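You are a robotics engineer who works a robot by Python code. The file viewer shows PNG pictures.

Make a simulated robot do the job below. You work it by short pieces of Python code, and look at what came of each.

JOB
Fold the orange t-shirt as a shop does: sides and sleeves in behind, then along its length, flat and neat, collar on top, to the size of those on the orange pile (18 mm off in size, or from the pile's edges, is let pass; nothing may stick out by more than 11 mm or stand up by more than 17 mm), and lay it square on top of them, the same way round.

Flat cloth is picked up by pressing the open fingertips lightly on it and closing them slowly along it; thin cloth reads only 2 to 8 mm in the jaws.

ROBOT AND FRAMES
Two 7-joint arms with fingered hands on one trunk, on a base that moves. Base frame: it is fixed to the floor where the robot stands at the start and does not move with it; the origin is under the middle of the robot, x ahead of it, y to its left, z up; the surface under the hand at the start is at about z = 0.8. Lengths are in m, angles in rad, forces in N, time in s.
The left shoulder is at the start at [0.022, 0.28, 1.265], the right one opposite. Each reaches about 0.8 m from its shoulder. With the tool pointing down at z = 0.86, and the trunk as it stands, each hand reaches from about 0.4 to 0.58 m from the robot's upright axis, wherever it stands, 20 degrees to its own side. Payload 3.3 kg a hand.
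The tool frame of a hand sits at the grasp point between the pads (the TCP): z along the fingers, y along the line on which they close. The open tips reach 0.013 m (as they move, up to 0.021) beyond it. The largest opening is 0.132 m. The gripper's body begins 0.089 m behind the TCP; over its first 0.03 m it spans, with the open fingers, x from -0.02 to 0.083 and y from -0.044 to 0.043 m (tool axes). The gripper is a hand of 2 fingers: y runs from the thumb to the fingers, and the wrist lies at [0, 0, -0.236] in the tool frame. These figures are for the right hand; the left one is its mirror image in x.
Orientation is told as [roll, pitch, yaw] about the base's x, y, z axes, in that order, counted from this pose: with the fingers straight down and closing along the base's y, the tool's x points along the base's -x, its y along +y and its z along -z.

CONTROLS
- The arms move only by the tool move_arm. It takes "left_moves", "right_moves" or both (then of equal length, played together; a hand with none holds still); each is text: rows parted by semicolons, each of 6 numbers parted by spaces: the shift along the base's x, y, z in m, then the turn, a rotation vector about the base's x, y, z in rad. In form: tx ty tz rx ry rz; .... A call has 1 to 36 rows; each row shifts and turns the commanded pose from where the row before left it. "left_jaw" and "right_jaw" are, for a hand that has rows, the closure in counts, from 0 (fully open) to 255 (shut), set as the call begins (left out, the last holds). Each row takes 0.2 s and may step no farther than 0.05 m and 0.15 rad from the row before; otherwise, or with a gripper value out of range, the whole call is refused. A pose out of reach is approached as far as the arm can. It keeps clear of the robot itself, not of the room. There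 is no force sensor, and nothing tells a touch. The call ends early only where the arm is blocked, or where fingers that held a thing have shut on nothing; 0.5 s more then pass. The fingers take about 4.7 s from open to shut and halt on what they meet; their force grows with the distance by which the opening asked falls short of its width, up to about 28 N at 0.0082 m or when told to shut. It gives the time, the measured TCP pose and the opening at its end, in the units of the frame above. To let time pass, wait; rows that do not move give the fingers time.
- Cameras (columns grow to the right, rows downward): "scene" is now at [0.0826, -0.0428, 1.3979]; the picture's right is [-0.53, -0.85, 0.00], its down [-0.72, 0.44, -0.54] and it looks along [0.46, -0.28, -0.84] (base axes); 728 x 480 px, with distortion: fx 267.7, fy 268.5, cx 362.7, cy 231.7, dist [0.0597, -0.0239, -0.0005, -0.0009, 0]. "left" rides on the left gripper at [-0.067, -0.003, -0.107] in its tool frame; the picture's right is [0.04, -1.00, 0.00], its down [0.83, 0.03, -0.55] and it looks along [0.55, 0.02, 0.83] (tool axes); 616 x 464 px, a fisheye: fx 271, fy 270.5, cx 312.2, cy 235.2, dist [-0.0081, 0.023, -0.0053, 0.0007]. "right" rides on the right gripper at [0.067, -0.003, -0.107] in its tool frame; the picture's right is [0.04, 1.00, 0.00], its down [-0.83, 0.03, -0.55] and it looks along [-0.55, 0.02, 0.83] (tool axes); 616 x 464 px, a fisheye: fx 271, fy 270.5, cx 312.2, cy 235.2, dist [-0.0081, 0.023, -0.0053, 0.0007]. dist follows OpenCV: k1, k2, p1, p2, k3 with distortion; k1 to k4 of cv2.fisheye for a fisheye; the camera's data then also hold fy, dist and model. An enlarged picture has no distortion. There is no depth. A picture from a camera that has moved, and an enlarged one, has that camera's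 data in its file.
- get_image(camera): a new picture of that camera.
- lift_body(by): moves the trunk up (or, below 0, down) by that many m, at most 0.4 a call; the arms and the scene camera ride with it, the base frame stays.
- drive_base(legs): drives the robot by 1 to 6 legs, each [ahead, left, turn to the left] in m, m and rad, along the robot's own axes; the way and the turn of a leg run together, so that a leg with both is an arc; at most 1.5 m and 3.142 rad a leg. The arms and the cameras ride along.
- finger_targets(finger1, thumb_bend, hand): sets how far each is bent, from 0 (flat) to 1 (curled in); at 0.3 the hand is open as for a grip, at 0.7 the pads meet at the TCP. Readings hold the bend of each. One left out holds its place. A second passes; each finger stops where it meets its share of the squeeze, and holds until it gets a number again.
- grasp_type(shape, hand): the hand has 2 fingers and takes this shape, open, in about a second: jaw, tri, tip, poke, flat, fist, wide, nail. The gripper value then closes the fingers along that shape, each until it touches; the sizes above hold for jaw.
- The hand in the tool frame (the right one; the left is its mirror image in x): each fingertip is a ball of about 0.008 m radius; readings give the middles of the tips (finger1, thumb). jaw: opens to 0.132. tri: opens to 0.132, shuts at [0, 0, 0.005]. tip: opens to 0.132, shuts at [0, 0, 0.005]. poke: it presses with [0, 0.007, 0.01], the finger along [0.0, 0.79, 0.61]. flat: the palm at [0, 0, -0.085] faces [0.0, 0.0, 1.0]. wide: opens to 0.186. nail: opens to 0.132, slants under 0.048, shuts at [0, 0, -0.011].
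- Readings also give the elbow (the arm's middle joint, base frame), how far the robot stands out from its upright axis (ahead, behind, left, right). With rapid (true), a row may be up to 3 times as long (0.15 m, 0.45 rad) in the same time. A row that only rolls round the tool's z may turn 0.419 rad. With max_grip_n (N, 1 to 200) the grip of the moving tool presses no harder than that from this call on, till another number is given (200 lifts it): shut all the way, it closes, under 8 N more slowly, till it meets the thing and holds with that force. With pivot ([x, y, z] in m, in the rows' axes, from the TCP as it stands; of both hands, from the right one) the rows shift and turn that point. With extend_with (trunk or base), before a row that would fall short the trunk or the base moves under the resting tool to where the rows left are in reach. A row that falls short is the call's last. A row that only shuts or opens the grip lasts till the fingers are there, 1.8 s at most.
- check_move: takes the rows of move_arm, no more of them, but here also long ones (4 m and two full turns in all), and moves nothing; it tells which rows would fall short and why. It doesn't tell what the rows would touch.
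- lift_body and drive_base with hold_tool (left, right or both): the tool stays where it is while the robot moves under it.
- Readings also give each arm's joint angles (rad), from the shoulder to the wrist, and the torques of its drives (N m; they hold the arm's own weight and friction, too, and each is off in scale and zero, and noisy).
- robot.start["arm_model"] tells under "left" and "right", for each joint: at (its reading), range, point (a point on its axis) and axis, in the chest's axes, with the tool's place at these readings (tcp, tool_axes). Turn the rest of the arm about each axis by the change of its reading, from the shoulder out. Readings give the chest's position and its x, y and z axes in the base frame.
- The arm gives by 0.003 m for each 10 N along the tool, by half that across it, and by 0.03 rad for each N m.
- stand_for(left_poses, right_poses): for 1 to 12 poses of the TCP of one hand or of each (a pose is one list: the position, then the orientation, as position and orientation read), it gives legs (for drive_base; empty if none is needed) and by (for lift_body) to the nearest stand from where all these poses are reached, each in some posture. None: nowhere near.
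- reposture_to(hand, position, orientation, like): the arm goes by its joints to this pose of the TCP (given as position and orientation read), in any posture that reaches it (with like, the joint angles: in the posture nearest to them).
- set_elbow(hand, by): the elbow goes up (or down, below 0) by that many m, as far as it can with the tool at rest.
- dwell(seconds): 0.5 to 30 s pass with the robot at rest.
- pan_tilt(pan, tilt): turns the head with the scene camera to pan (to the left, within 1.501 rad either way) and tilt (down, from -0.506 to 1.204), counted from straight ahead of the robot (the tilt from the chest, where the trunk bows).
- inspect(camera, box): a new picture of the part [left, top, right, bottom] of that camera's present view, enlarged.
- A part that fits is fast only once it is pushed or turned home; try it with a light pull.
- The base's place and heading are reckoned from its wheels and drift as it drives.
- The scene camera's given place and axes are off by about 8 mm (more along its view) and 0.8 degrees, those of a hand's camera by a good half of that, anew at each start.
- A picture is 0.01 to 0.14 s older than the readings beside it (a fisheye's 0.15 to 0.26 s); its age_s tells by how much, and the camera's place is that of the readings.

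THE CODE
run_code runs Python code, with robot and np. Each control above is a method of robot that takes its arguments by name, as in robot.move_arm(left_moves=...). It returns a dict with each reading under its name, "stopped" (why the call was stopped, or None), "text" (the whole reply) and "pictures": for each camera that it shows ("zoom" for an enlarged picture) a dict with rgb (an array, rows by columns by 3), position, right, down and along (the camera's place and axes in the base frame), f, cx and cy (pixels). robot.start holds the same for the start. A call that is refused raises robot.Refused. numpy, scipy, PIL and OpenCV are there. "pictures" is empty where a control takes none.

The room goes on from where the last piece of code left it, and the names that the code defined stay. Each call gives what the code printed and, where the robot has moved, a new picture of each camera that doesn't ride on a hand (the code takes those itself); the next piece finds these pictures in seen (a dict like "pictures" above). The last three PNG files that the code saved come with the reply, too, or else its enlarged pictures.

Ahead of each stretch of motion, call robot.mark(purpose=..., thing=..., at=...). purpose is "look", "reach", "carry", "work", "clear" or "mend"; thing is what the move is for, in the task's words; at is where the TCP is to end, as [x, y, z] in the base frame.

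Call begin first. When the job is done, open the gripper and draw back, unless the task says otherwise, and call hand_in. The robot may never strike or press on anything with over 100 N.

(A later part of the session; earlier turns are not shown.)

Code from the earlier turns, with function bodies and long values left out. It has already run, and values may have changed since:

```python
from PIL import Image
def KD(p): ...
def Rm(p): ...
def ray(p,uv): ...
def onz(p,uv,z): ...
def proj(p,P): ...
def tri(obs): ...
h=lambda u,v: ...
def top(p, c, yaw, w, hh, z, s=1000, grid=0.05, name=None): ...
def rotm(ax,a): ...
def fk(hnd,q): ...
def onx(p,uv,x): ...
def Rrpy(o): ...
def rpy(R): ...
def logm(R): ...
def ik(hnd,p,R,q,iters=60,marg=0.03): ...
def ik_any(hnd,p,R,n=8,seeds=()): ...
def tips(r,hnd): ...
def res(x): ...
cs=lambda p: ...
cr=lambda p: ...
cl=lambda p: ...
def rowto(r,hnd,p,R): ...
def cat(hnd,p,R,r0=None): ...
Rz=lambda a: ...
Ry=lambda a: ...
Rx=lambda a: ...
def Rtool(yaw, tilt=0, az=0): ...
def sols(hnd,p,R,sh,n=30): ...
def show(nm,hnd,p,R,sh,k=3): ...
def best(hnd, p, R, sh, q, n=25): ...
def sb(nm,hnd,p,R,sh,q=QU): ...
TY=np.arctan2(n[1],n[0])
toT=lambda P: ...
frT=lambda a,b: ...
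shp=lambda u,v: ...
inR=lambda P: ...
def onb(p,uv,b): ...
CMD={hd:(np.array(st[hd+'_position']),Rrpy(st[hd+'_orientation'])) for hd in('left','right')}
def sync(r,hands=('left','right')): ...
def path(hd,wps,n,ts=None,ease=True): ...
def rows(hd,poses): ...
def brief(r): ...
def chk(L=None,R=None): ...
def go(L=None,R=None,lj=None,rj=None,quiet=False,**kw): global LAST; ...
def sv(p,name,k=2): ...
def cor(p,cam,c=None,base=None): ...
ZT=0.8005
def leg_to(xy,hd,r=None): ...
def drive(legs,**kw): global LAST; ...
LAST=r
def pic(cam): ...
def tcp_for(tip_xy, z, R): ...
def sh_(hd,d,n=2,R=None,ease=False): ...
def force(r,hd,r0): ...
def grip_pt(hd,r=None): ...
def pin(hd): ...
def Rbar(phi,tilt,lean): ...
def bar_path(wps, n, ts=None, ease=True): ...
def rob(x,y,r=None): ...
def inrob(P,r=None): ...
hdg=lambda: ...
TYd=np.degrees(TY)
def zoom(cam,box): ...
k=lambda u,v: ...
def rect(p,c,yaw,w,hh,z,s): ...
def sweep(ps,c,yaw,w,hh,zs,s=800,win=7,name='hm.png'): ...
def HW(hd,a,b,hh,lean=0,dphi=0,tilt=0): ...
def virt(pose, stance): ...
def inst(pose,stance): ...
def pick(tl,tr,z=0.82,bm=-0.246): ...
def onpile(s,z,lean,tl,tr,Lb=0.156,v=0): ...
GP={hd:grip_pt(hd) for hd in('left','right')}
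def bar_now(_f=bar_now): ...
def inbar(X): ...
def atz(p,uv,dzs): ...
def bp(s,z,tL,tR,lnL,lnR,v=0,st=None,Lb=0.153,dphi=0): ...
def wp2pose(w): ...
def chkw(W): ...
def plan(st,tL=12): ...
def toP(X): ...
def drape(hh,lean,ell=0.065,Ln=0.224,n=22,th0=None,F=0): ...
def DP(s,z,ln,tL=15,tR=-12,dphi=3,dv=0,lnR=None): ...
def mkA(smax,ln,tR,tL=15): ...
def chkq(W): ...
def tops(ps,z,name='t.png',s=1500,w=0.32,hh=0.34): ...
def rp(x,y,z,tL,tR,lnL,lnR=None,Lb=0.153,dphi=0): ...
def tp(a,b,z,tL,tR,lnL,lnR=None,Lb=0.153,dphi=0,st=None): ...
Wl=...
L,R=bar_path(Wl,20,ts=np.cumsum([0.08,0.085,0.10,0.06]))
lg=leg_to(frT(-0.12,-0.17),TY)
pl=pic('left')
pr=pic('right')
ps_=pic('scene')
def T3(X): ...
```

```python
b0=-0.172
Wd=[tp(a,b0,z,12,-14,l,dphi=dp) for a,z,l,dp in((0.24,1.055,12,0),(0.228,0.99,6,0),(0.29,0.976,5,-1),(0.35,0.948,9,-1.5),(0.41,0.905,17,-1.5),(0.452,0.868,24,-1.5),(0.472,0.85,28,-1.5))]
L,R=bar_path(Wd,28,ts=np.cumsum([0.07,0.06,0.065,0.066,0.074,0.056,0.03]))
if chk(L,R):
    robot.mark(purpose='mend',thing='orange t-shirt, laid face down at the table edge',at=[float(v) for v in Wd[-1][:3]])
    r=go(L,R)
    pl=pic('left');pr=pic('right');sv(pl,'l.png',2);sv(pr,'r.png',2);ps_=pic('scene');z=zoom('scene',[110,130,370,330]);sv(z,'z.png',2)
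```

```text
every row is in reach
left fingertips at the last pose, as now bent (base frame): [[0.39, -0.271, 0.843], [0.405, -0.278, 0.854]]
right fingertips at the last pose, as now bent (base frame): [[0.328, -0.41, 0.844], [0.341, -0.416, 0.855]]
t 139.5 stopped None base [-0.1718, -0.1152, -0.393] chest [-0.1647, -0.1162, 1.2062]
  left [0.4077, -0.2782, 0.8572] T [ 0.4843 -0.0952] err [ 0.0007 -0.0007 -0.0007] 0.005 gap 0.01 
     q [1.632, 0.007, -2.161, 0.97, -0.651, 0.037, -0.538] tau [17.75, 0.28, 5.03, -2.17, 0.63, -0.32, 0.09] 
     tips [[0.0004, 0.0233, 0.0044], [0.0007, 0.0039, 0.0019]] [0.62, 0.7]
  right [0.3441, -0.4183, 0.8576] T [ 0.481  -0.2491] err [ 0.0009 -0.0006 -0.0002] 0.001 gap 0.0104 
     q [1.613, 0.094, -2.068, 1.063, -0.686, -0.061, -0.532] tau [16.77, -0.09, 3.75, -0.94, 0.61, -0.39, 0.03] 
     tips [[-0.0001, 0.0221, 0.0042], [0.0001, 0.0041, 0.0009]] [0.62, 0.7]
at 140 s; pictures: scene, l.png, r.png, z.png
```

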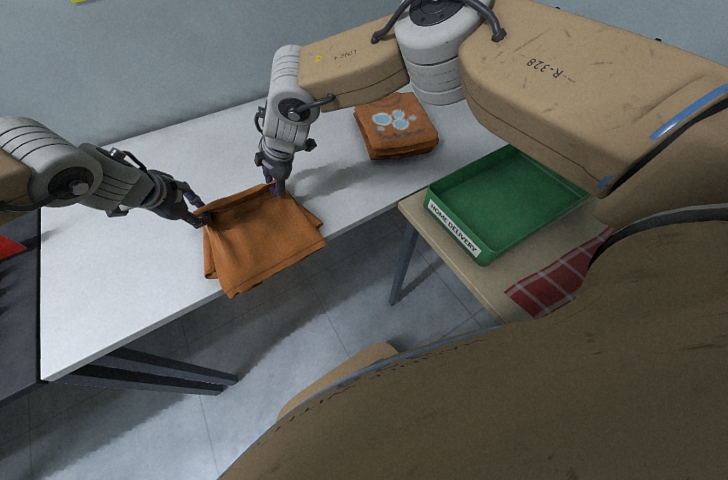

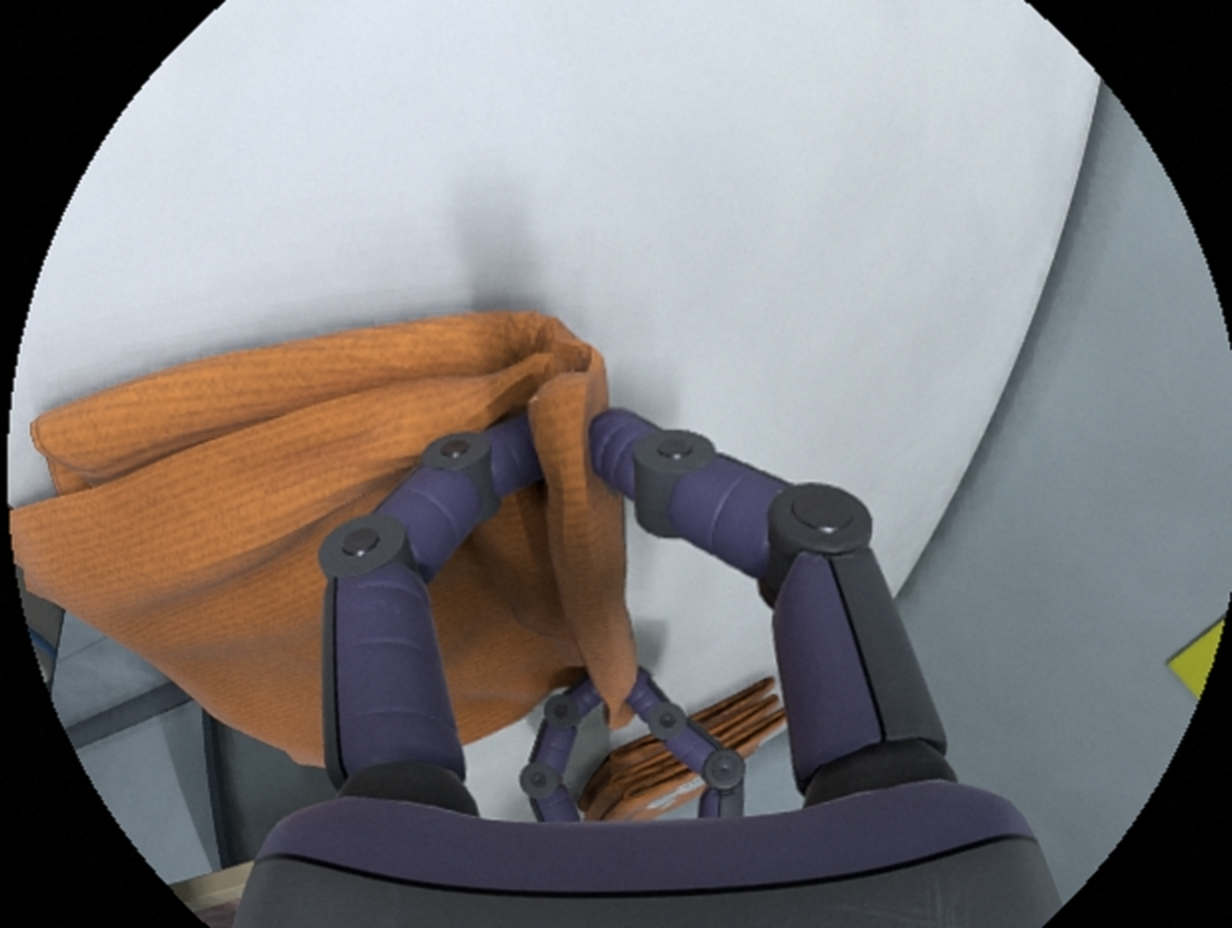

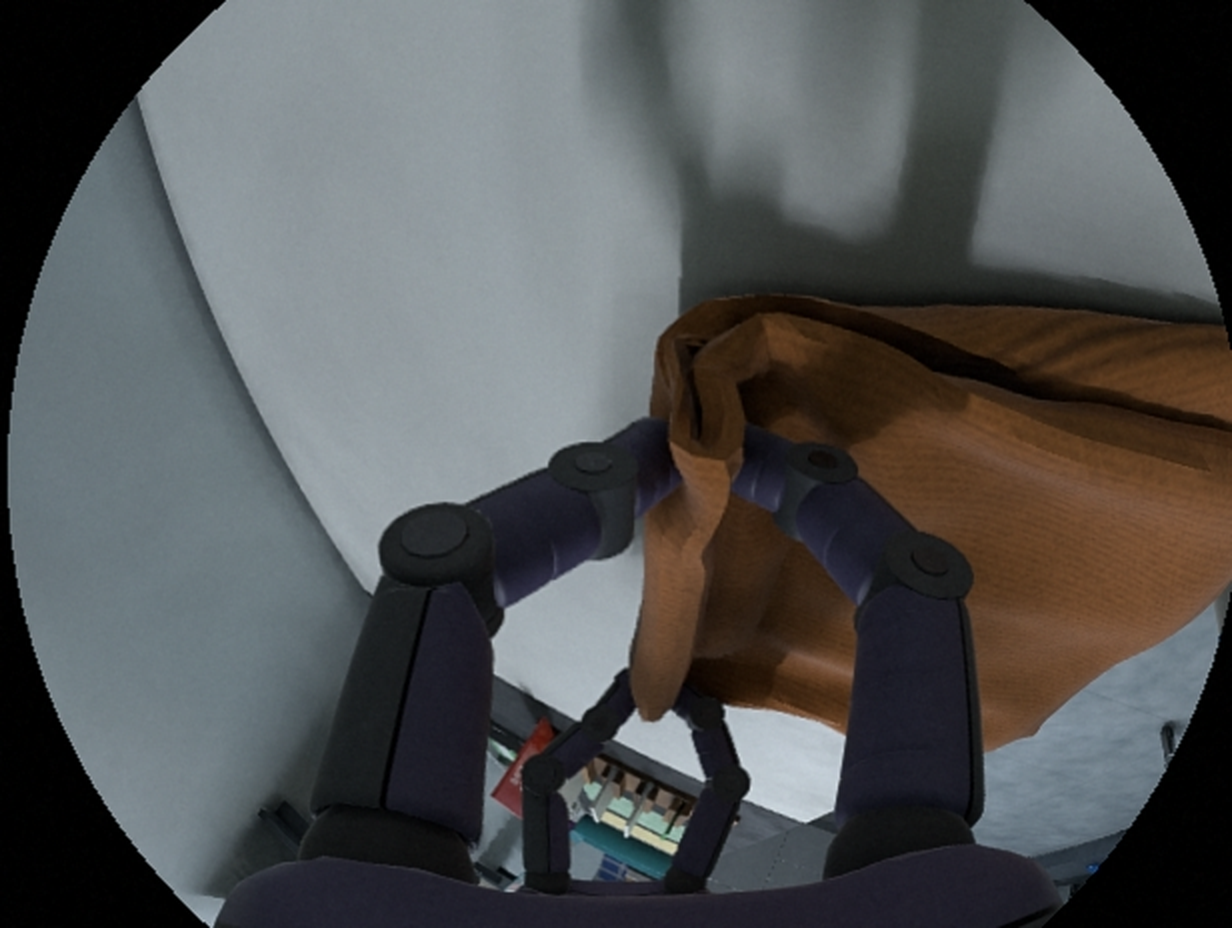

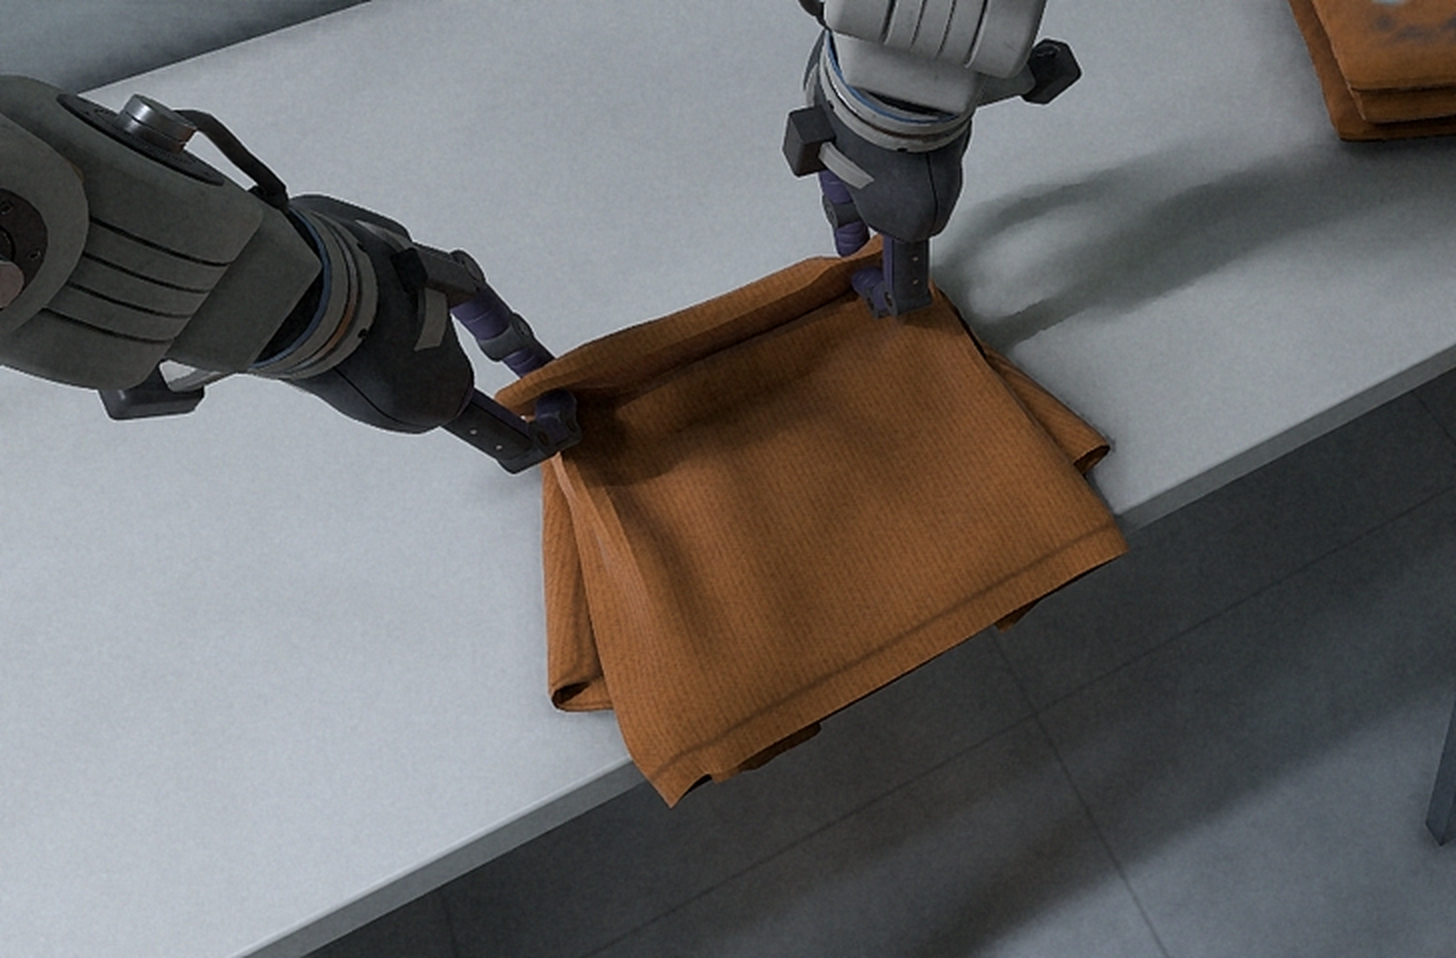

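```python
Wr=[tp(0.498,b0,0.868,12,-14,34,dphi=-1.5),tp(0.508,b0,0.897,13,-15,38,dphi=-1.5),tp(0.47,b0,0.95,17,-18,40,dphi=-1,Lb=0.16),tp(0.36,b0,0.96,24,-24,42,Lb=0.17)]
L,R=bar_path(Wr,18,ts=np.cumsum([1.2,0.6,0.7,1.0]))
if chk(L,R):
    robot.mark(purpose='mend',thing='orange t-shirt: let go of the fold, on to the hem',at=[float(v) for v in Wr[-1][:3]])
    r=go(L,R,130,130)
    pl=pic('left');pr=pic('right');sv(pl,'l.png',2);sv(pr,'r.png',2);ps_=pic('scene');z=zoom('scene',[110,130,370,330]);sv(z,'z.png',2)
```

```text
every row is in reach
left fingertips at the last pose, as now bent (base frame): [[0.29, -0.22, 0.951], [0.302, -0.224, 0.965]]
right fingertips at the last pose, as now bent (base frame): [[0.225, -0.374, 0.952], [0.235, -0.38, 0.966]]
t 143.8 stopped None base [-0.1718, -0.1152, -0.393] chest [-0.1659, -0.1156, 1.2058]
  left [0.3044, -0.2233, 0.9697] T [ 0.3677 -0.0854] err [ 0.0005  0.     -0.    ] 0.003 gap 0.0656 
     q [1.878, 0.489, -2.047, 2.051, -0.599, -0.569, -0.375] tau [13.1, -0.95, 6.96, -1.32, 0.87, -0.29, 0.01] 
     tips [[-0.0002, 0.041, 0.0046], [0.0006, -0.0409, 0.0049]] [0.5, 0.5]
  right [0.2363, -0.3816, 0.9694] T [ 0.3674 -0.2578] err [-0.0005 -0.0001 -0.0005] 0.004 gap 0.0656 
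     q [1.88, 0.513, -2.046, 2.073, -0.62, -0.583, -0.358] tau [12.0, -1.41, 4.94, -0.68, 0.69, -0.37, -0.04] 
     tips [[0.0005, 0.0407, 0.0054], [-0.0002, -0.0426, 0.0045]] [0.5, 0.5]
at 144 s; pictures: scene, l.png, r.png, z.png
```

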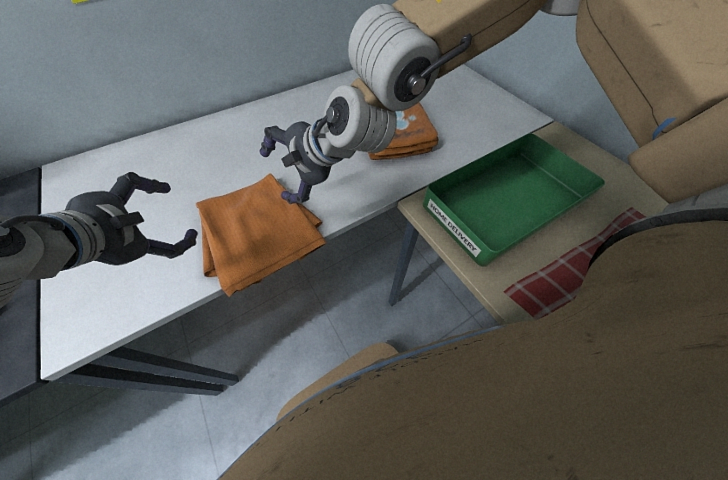

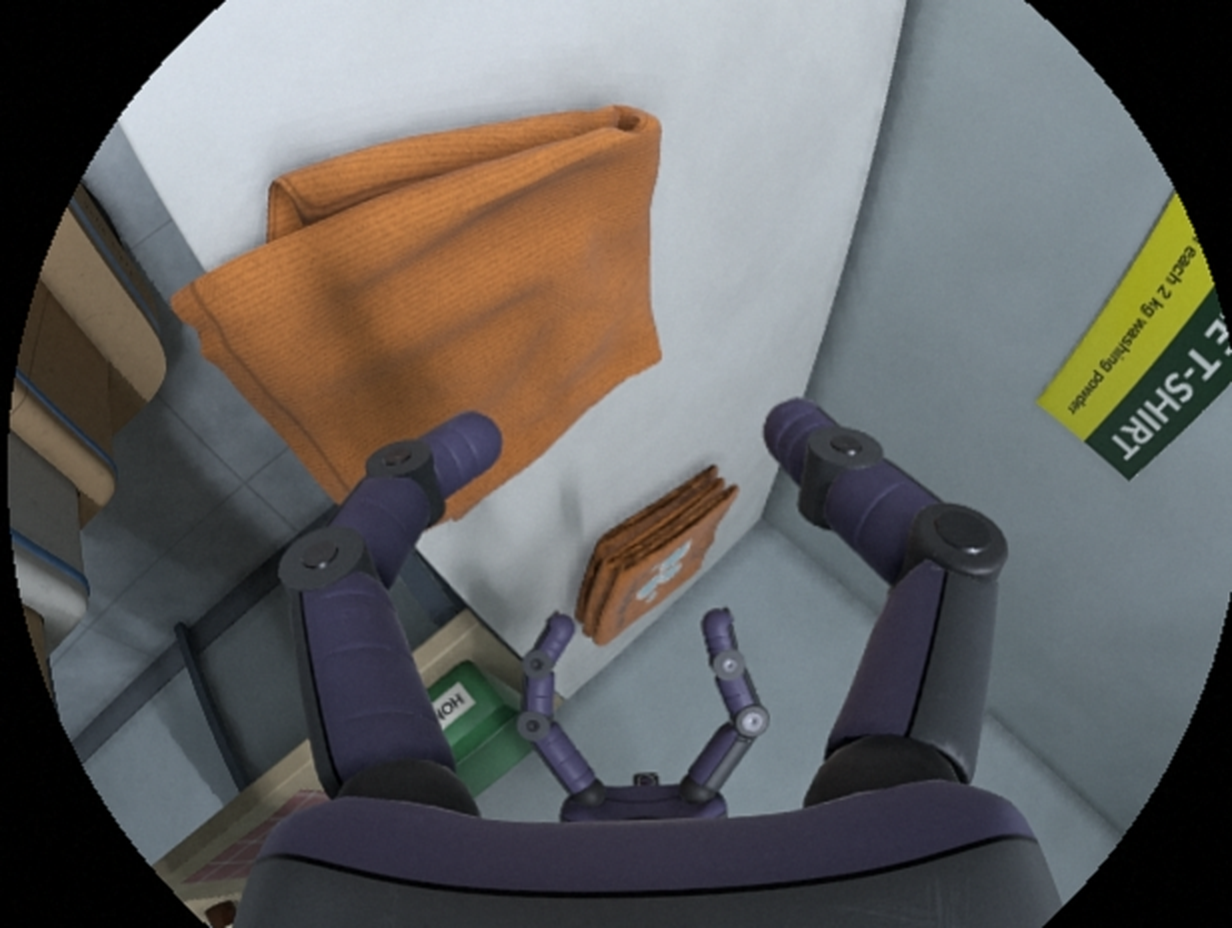

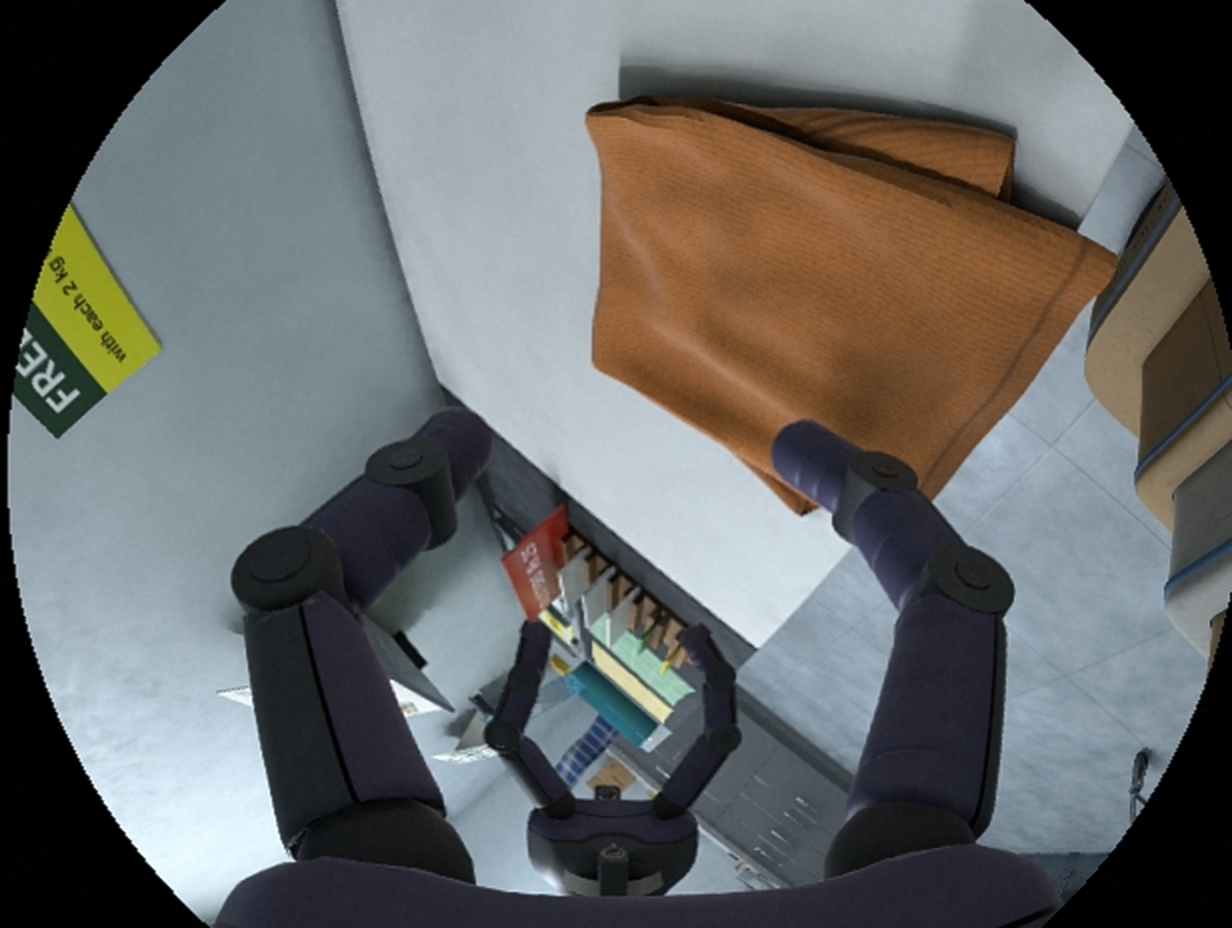

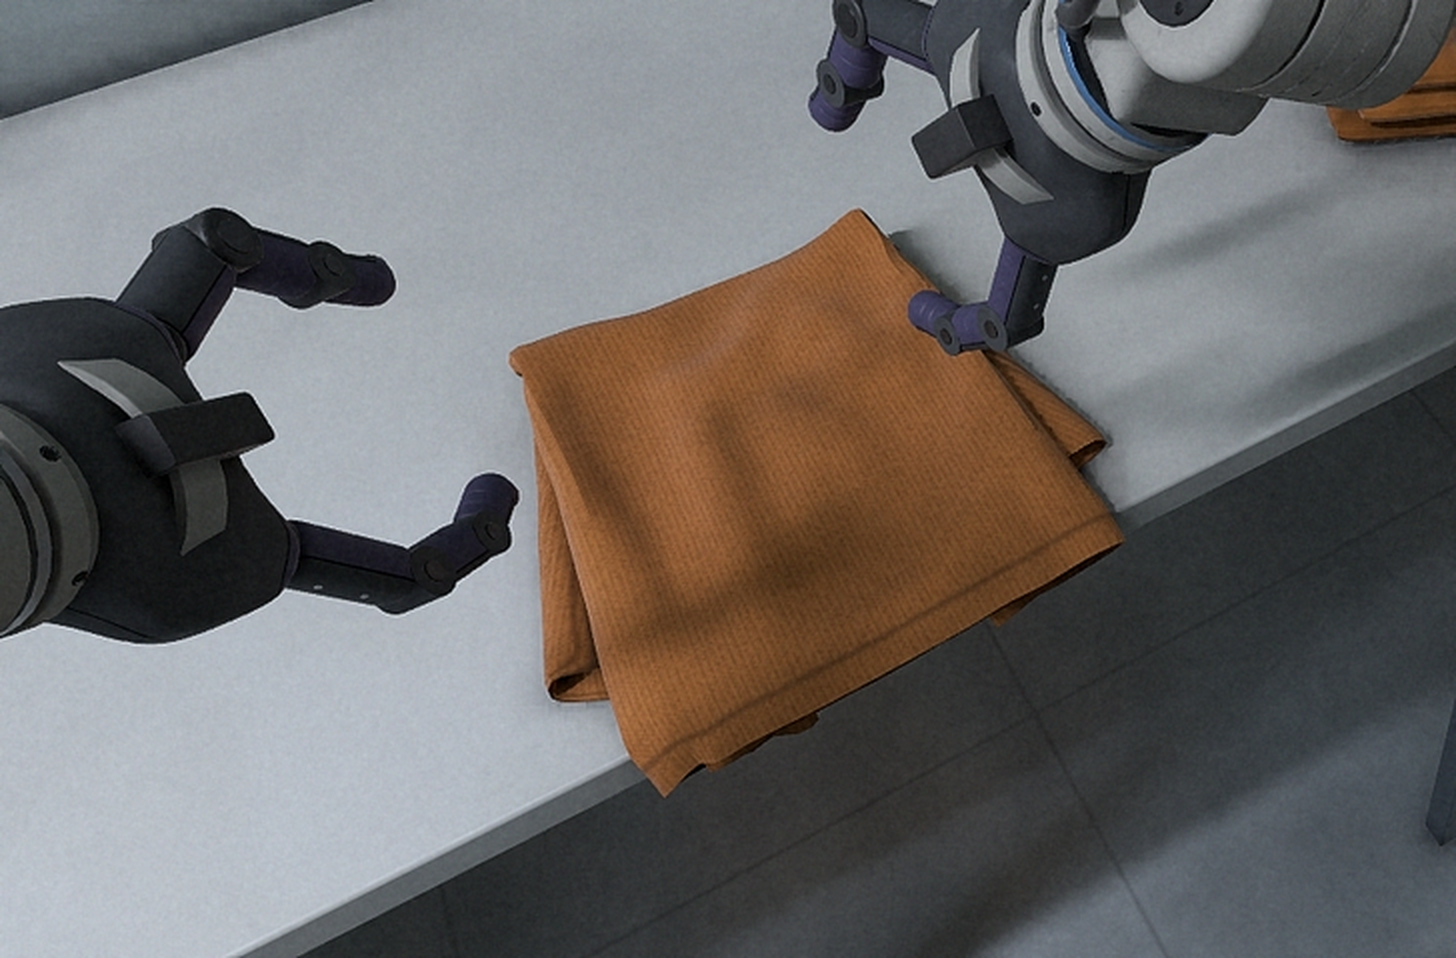

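```python
for nm,obs in(('hemL',[(z,h(665,796)),(pl,h(172,303))]),('hemL2',[(z,h(712,770)),(pl,h(205,357))]),('hemR',[(z,h(1123,541)),(pr,h(1117,262))]),('shL',[(z,h(549,692)),(pl,h(274,183)),(pr,h(806,514))]),('shR',[(z,h(1105,442)),(pr,h(1012,137))]),
  ('foldL',[(z,h(511,355)),(pl,h(655,115)),(pr,h(594,364))]),('foldR',[(z,h(857,210)),(pl,h(660,358)),(pr,h(588,112))])):
    X,e=tri(obs);print(nm,np.round(T3(X),3),e)
def topt(ps,z,c=(0.40,-0.18),name='t.png',s=1500,w=0.32,hh=0.34):
    ims=[top(p,frT(*c),TY,w,hh,z,s=s,grid=0.05) for p in ps]
    I=Image.new('RGB',(sum(i.width for i in ims),ims[0].height));x=0
    for i in ims:I.paste(i,(x,0));x+=i.width
    I.save(name)
topt([pl,pr,z],0.815)
```

```text
hemL [ 0.28  -0.072  0.794] [0.0006, 0.0006]
hemL2 [ 0.277 -0.097  0.803] [0.003, 0.003]
hemR [ 0.284 -0.296  0.807] [0.0009, 0.0009]
shL [ 0.339 -0.048  0.811] [0.0023, 0.0002, 0.0021]
shR [ 0.339 -0.314  0.806] [0.0014, 0.0014]
foldL [ 0.515 -0.081  0.834] [0.0014, 0.001, 0.0005]
foldR [ 0.519 -0.262  0.835] [0.0022, 0.0007, 0.0016]
at 144 s; pictures: t.png
```

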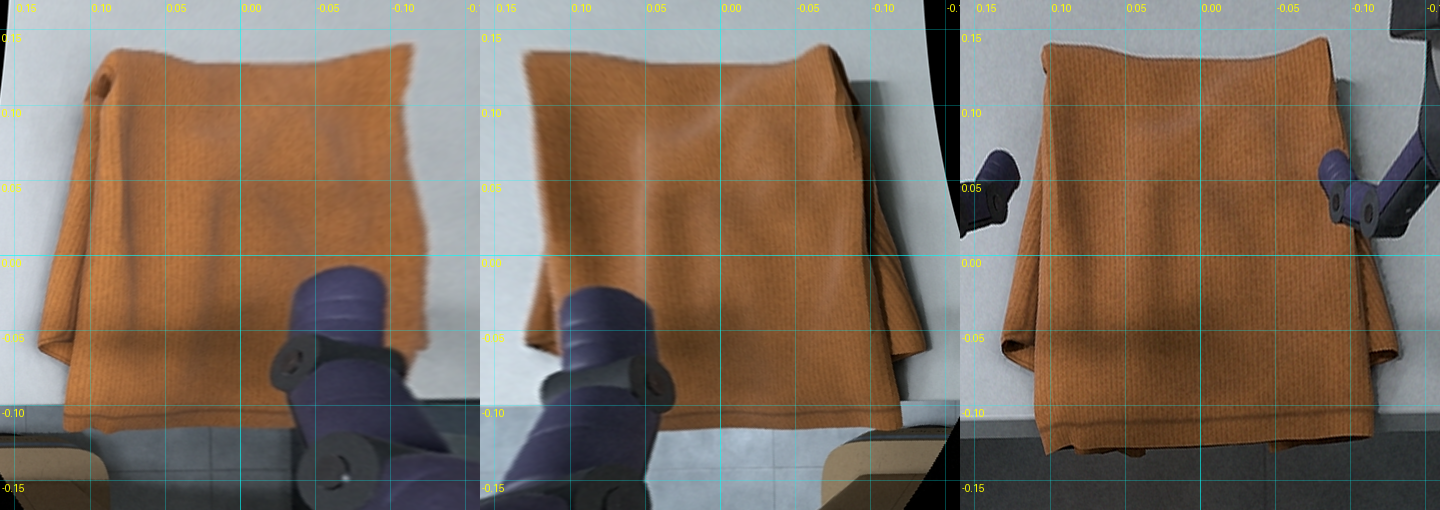

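```python
from scipy.spatial.transform import Rotation as Rot
def intool(hd,p,uv,x):
    P,R=CMD[hd];P=np.array(LAST[hd+'_position']);o=R.T@(np.array(p['position'])-P);d=R.T@ray(p,uv)[0];return o+d*(x-o[0])/d[0]
for nm,uv,x in(('thumb tip',(800,447),0),('thumb DIP',(880,470),0.011),('thumb PIP',(968,570),0.012),('f tip',(463,436),0),('f DIP',(404,461),0.011),('f PIP',(277,562),0.012)):
    print(nm,np.round(intool('right',pr,h(*uv),x),4))
GP={hd:np.array([0,0,0.005]) for hd in GP}
print(bar_now())
for ln in(45,55,65):
  for t in(15,25):
    R=Rbar(TYd-90,-t,ln);out=[]
    for nm,v in(('tip',[0,-0.041,0.005]),('DIP',[0,-0.054,-0.017]),('PIP',[0,-0.068,-0.045]),('f1',[0,0.041,0.005])):
        d=R@(np.array(v)-[0,-0.041,0.005]);out.append((nm,np.round(np.r_[rotm([0,0,1],-TY)@d],3).tolist()))
    print(ln,t,out)
```

```text
thumb tip [0.     0.0414 0.0061]
thumb DIP [ 0.011   0.0488 -0.0206]
thumb PIP [ 0.012   0.0526 -0.0512]
f tip [ 0.     -0.0405  0.0066]
f DIP [ 0.011  -0.0437 -0.0222]
f PIP [ 0.012  -0.055  -0.0528]
[   0.2732   -0.3036    0.9664 -113.0053    0.1678   24.1181  -23.8818
   41.9414   42.0582]
45 15 [('tip', [0.0, 0.0, 0.0]), ('DIP', [-0.006, -0.006, 0.024]), ('PIP', [-0.015, -0.013, 0.053]), ('f1', [-0.058, 0.0, -0.058])]
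45 25 [('tip', [0.0, 0.0, 0.0]), ('DIP', [-0.005, -0.009, 0.023]), ('PIP', [-0.013, -0.021, 0.051]), ('f1', [-0.058, 0.0, -0.058])]
55 15 [('tip', [0.0, 0.0, 0.0]), ('DIP', [-0.01, -0.006, 0.023]), ('PIP', [-0.024, -0.013, 0.05]), ('f1', [-0.047, 0.0, -0.067])]
55 25 [('tip', [0.0, 0.0, 0.0]), ('DIP', [-0.009, -0.009, 0.022]), ('PIP', [-0.022, -0.021, 0.048]), ('f1', [-0.047, 0.0, -0.067])]
65 15 [('tip', [0.0, 0.0, 0.0]), ('DIP', [-0.014, -0.006, 0.021]), ('PIP', [-0.032, -0.013, 0.045]), ('f1', [-0.035, 0.0, -0.074])]
65 25 [('tip', [0.0, 0.0, 0.0]), ('DIP', [-0.013, -0.009, 0.02]), ('PIP', [-0.03, -0.021, 0.044]), ('f1', [-0.035, 0.0, -0.074])]
at 144 s; pictures: none, as the robot has not moved
```

```python
bh=-0.184
Wg=[tp(0.295,bh,0.90,25,-25,48,Lb=0.172),tp(0.272,bh,0.835,26,-26,54,Lb=0.172),tp(0.280,bh,0.808,26,-26,55,Lb=0.172),tp(0.304,bh,0.805,26,-26,55,Lb=0.172)]
L,R=bar_path(Wg,13,ts=np.cumsum([0.09,0.07,0.035,0.035]))
if chk(L,R):
    robot.mark(purpose='reach',thing='hem corners of the orange t-shirt',at=[float(v) for v in Wg[-1][:3]])
    r=go(L,R,145,145)
    pl=pic('left');pr=pic('right');sv(pl,'l.png',2);sv(pr,'r.png',2);z=zoom('scene',[150,190,370,350]);sv(z,'z.png',2)
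```

```text
every row is in reach
left fingertips at the last pose, as now bent (base frame): [[0.219, -0.201, 0.771], [0.263, -0.22, 0.838]]
right fingertips at the last pose, as now bent (base frame): [[0.152, -0.359, 0.771], [0.195, -0.377, 0.839]]
t 147.4 stopped None base [-0.1718, -0.1152, -0.393] chest [-0.1668, -0.1154, 1.2066]
  left [0.2391, -0.2056, 0.8071] T [ 0.3007 -0.0949] err [ 0.0007  0.0007 -0.0005] 0.003 gap 0.0568 
     q [0.976, 0.539, -2.1, 1.901, 0.702, -0.84, -1.836] tau [10.45, -0.04, 5.45, 3.24, 1.0, 0.43, 0.04] 
     tips [[-0.0002, 0.0356, 0.0052], [-0.0003, -0.0367, 0.0046]] [0.53, 0.53]
  right [0.1694, -0.3681, 0.8077] T [ 0.3006 -0.2717] err [0.0005 0.0003 0.0001] 0.006 gap 0.0564 
     q [0.983, 0.63, -2.124, 1.95, 0.726, -0.803, -1.85] tau [9.79, 0.3, 3.61, 3.58, 0.85, 0.2, 0.06] 
     tips [[0.0001, 0.0358, 0.0047], [0.0, -0.0365, 0.004]] [0.53, 0.53]
at 147 s; pictures: scene, l.png, r.png, z.png
```

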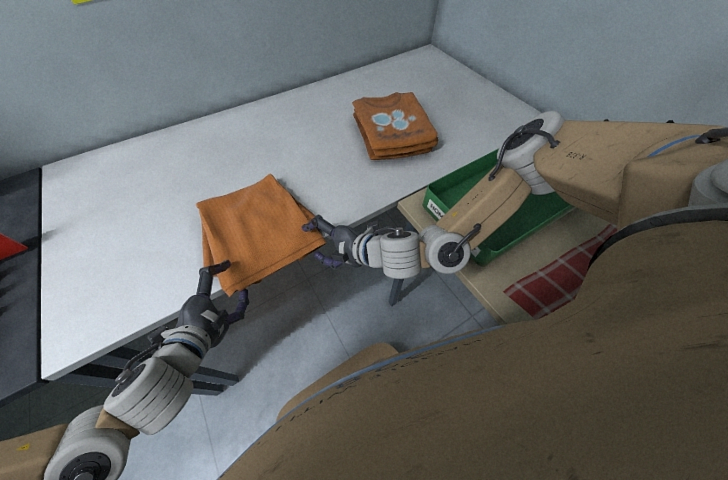

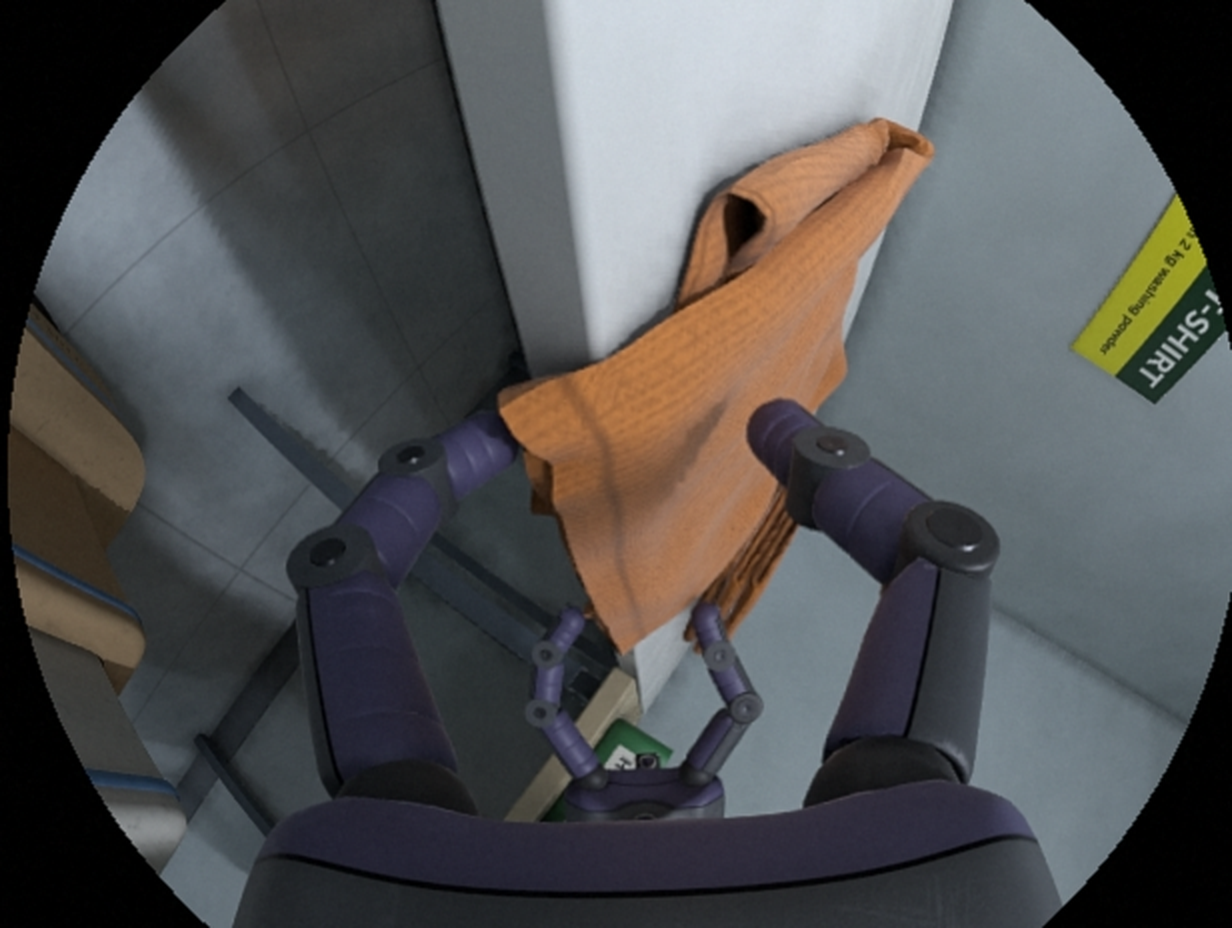

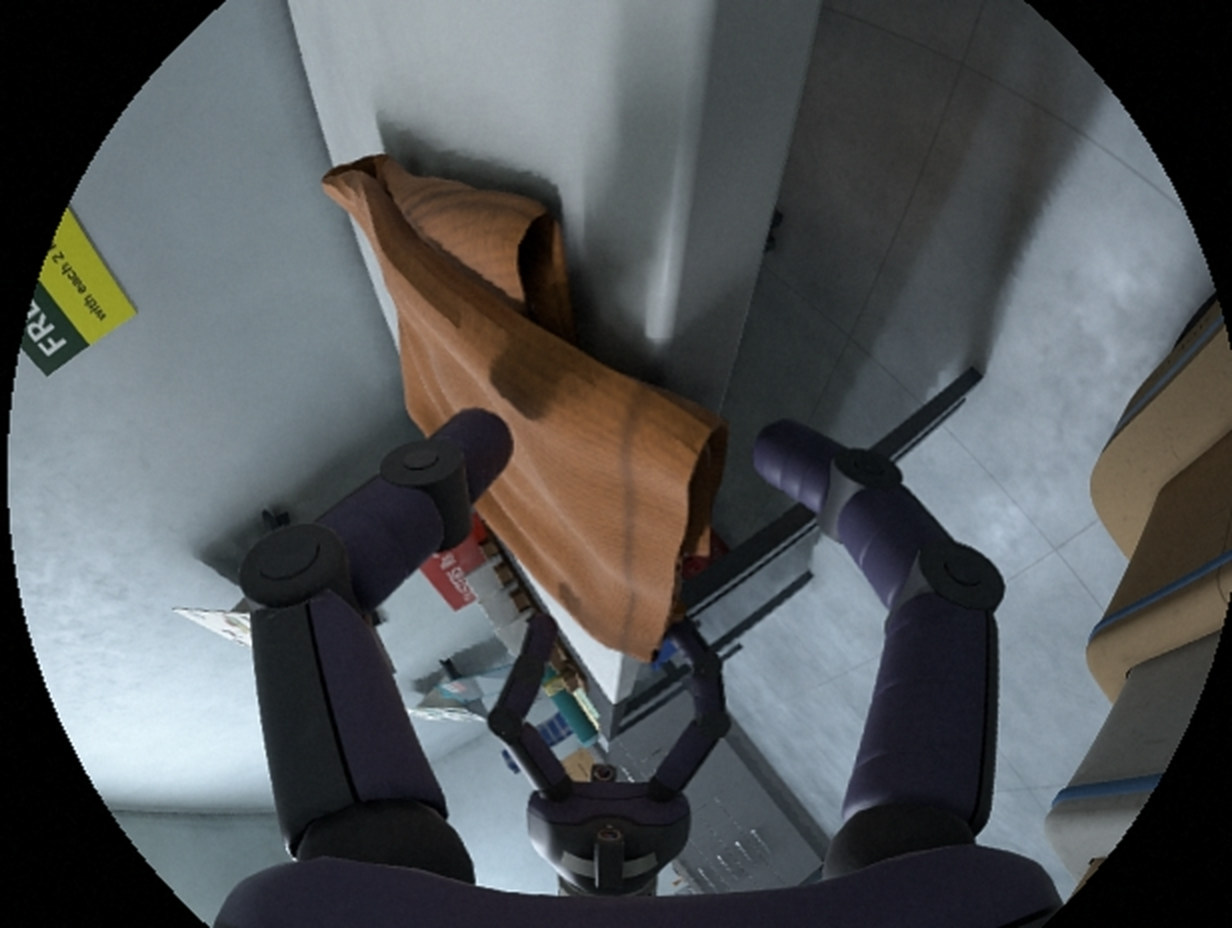

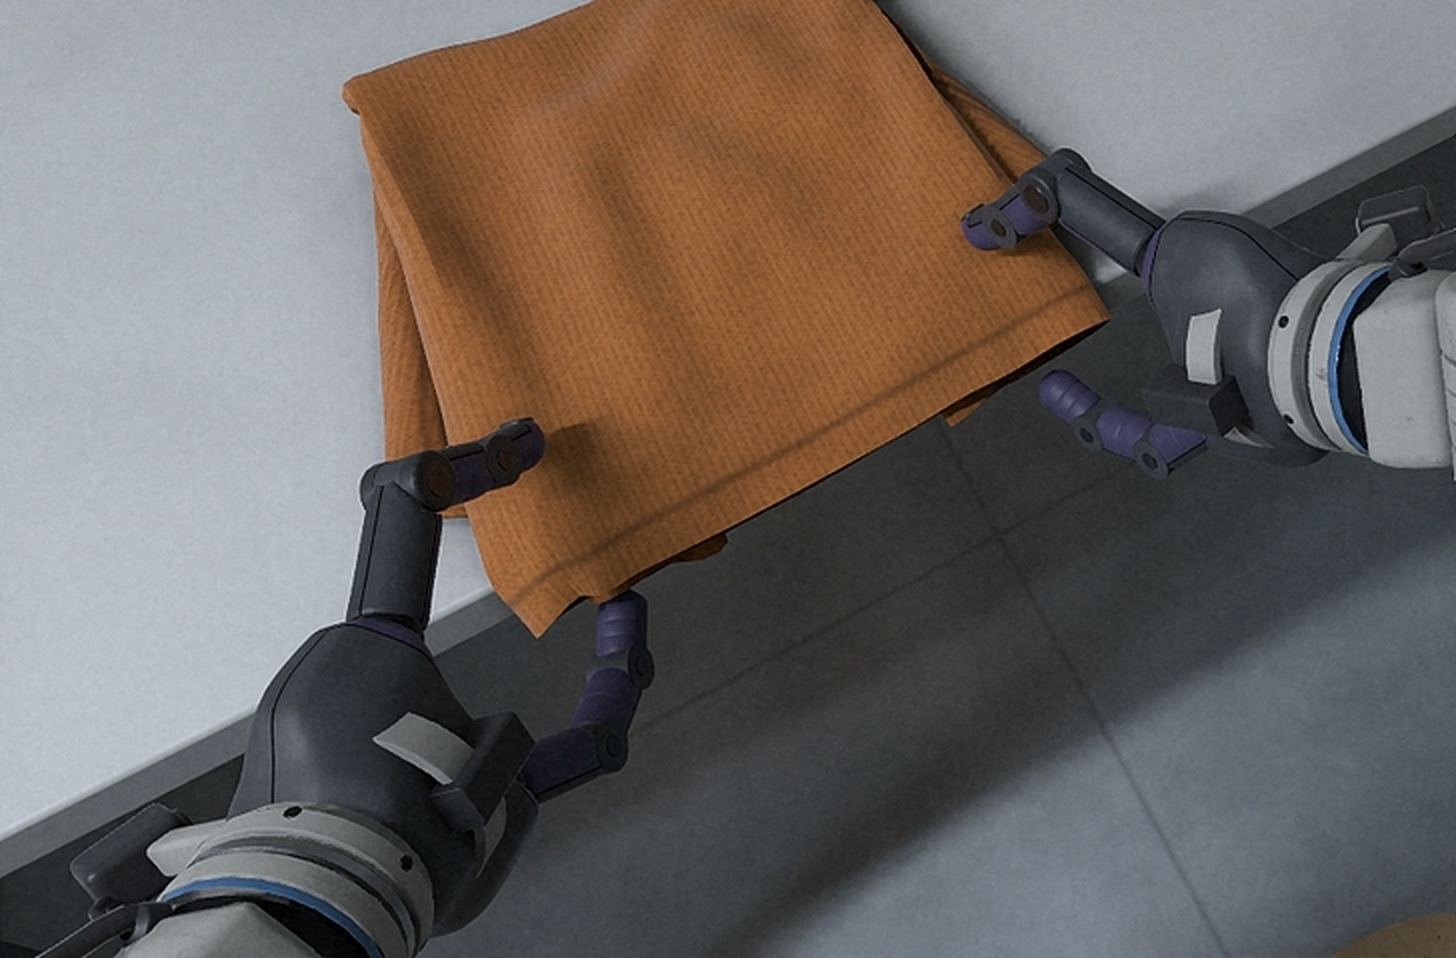

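```python
print(T3(np.array(LAST['right_elbow'])),T3(np.array(LAST['left_elbow'])))
for p,uvs in((pl,[(546,10),(570,200),(588,340)]),(pr,[(712,10),(697,200)]),(z,[(20,832),(300,690),(1400,137)])):
    print([np.round(toT(X[:2]),3).tolist() for X in onz(p,[h(*uv) for uv in uvs],ZT)])
for nm,obs in(('hemL',[(z,h(538,637)),(pl,h(499,405))]),('hemL2',[(z,h(600,600)),(pl,h(552,462))]),('flapL',[(z,h(727,545)),(pl,h(535,513))]),('hemR',[(z,h(1109,321)),(pr,h(724,426)),(pl,h(623,654))]),('flapR',[(z,h(950,426)),(pr,h(708,556))])):
    X,e=tri(obs);print(nm,np.round(T3(X),3),e)
def tips(hd,r=None):
    r=r or LAST;R=CMD[hd][1];return [np.round(T3(np.array(r[hd+'_position'])+R@np.array(t)),4).tolist() for t in r[hd+'_fingertips']]
print(tips('left'),tips('right'))
```

```text
[ 0.1087 -0.6018  1.052 ] [0.1095 0.2394 1.044 ]
[[0.297, -0.001], [0.297, -0.031], [0.297, -0.061]]
[[0.303, -0.362], [0.301, -0.334]]
[[0.296, 0.086], [0.298, -0.001], [0.304, -0.438]]
hemL [ 0.281 -0.071  0.789] [0.0001, 0.0001]
hemL2 [ 0.284 -0.094  0.794] [0.0024, 0.0024]
flapL [ 0.286 -0.138  0.78 ] [0.0, 0.0]
hemR [ 0.285 -0.297  0.803] [0.0007, 0.0024, 0.0025]
flapR [ 0.281 -0.227  0.791] [0.0004, 0.0004]
[[0.2842, -0.097, 0.7752], [0.3253, -0.0966, 0.8347]] [[0.2836, -0.2697, 0.7759], [0.3245, -0.2699, 0.8355]]
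at 147 s; pictures: none, as the robot has not moved
```

```python
Wc=[tp(0.305,bh,0.822,26,-26,55,Lb=0.172,dphi=0.8),tp(0.308,bh,0.832,26,-26,55,Lb=0.172,dphi=1.0),tp(0.317,bh,0.834,26,-26,55,Lb=0.172,dphi=1.0)]
L,R=bar_path(Wc,5,ts=[0.4,0.65,1.0],ease=False)
L+=[L[-1]]*7;R+=[R[-1]]*7
r=go(L,R,255,255)
print(tips('left'),tips('right'))
pl=pic('left');pr=pic('right');sv(pl,'l.png',2);sv(pr,'r.png',2);z=zoom('scene',[150,190,370,350]);sv(z,'z.png',2)
```

```text
t 150.2 stopped None base [-0.1718, -0.1152, -0.393] chest [-0.1667, -0.1155, 1.2066]
  left [0.2495, -0.2112, 0.836] T [ 0.3125 -0.0959] err [ 0.0006 -0.0003 -0.0006] 0.002 gap 0.0036 
     q [1.035, 0.565, -2.042, 1.976, 0.599, -0.915, -1.78] tau [11.14, -0.54, 5.81, 3.12, 1.0, 0.42, 0.08] 
     tips [[-0.0004, 0.0142, 0.0039], [-0.0001, -0.0016, 0.0034]] [0.67, 0.7]
  right [0.1826, -0.3736, 0.8366] T [ 0.3149 -0.2716] err [0.0003 0.0006 0.    ] 0.004 gap 0.0 
     q [1.072, 0.677, -2.082, 2.014, 0.578, -0.824, -1.758] tau [9.83, 0.69, 4.29, 3.39, 0.99, 0.29, 0.0] 
     tips [[0.0001, 0.0076, 0.0062], [-0.0001, -0.0073, 0.0068]] [0.7, 0.7]
[[0.3074, -0.0974, 0.8223], [0.316, -0.0973, 0.8355]] [[0.3151, -0.2689, 0.8272], [0.324, -0.2683, 0.8391]]
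at 151 s; pictures: scene, l.png, r.png, z.png
```

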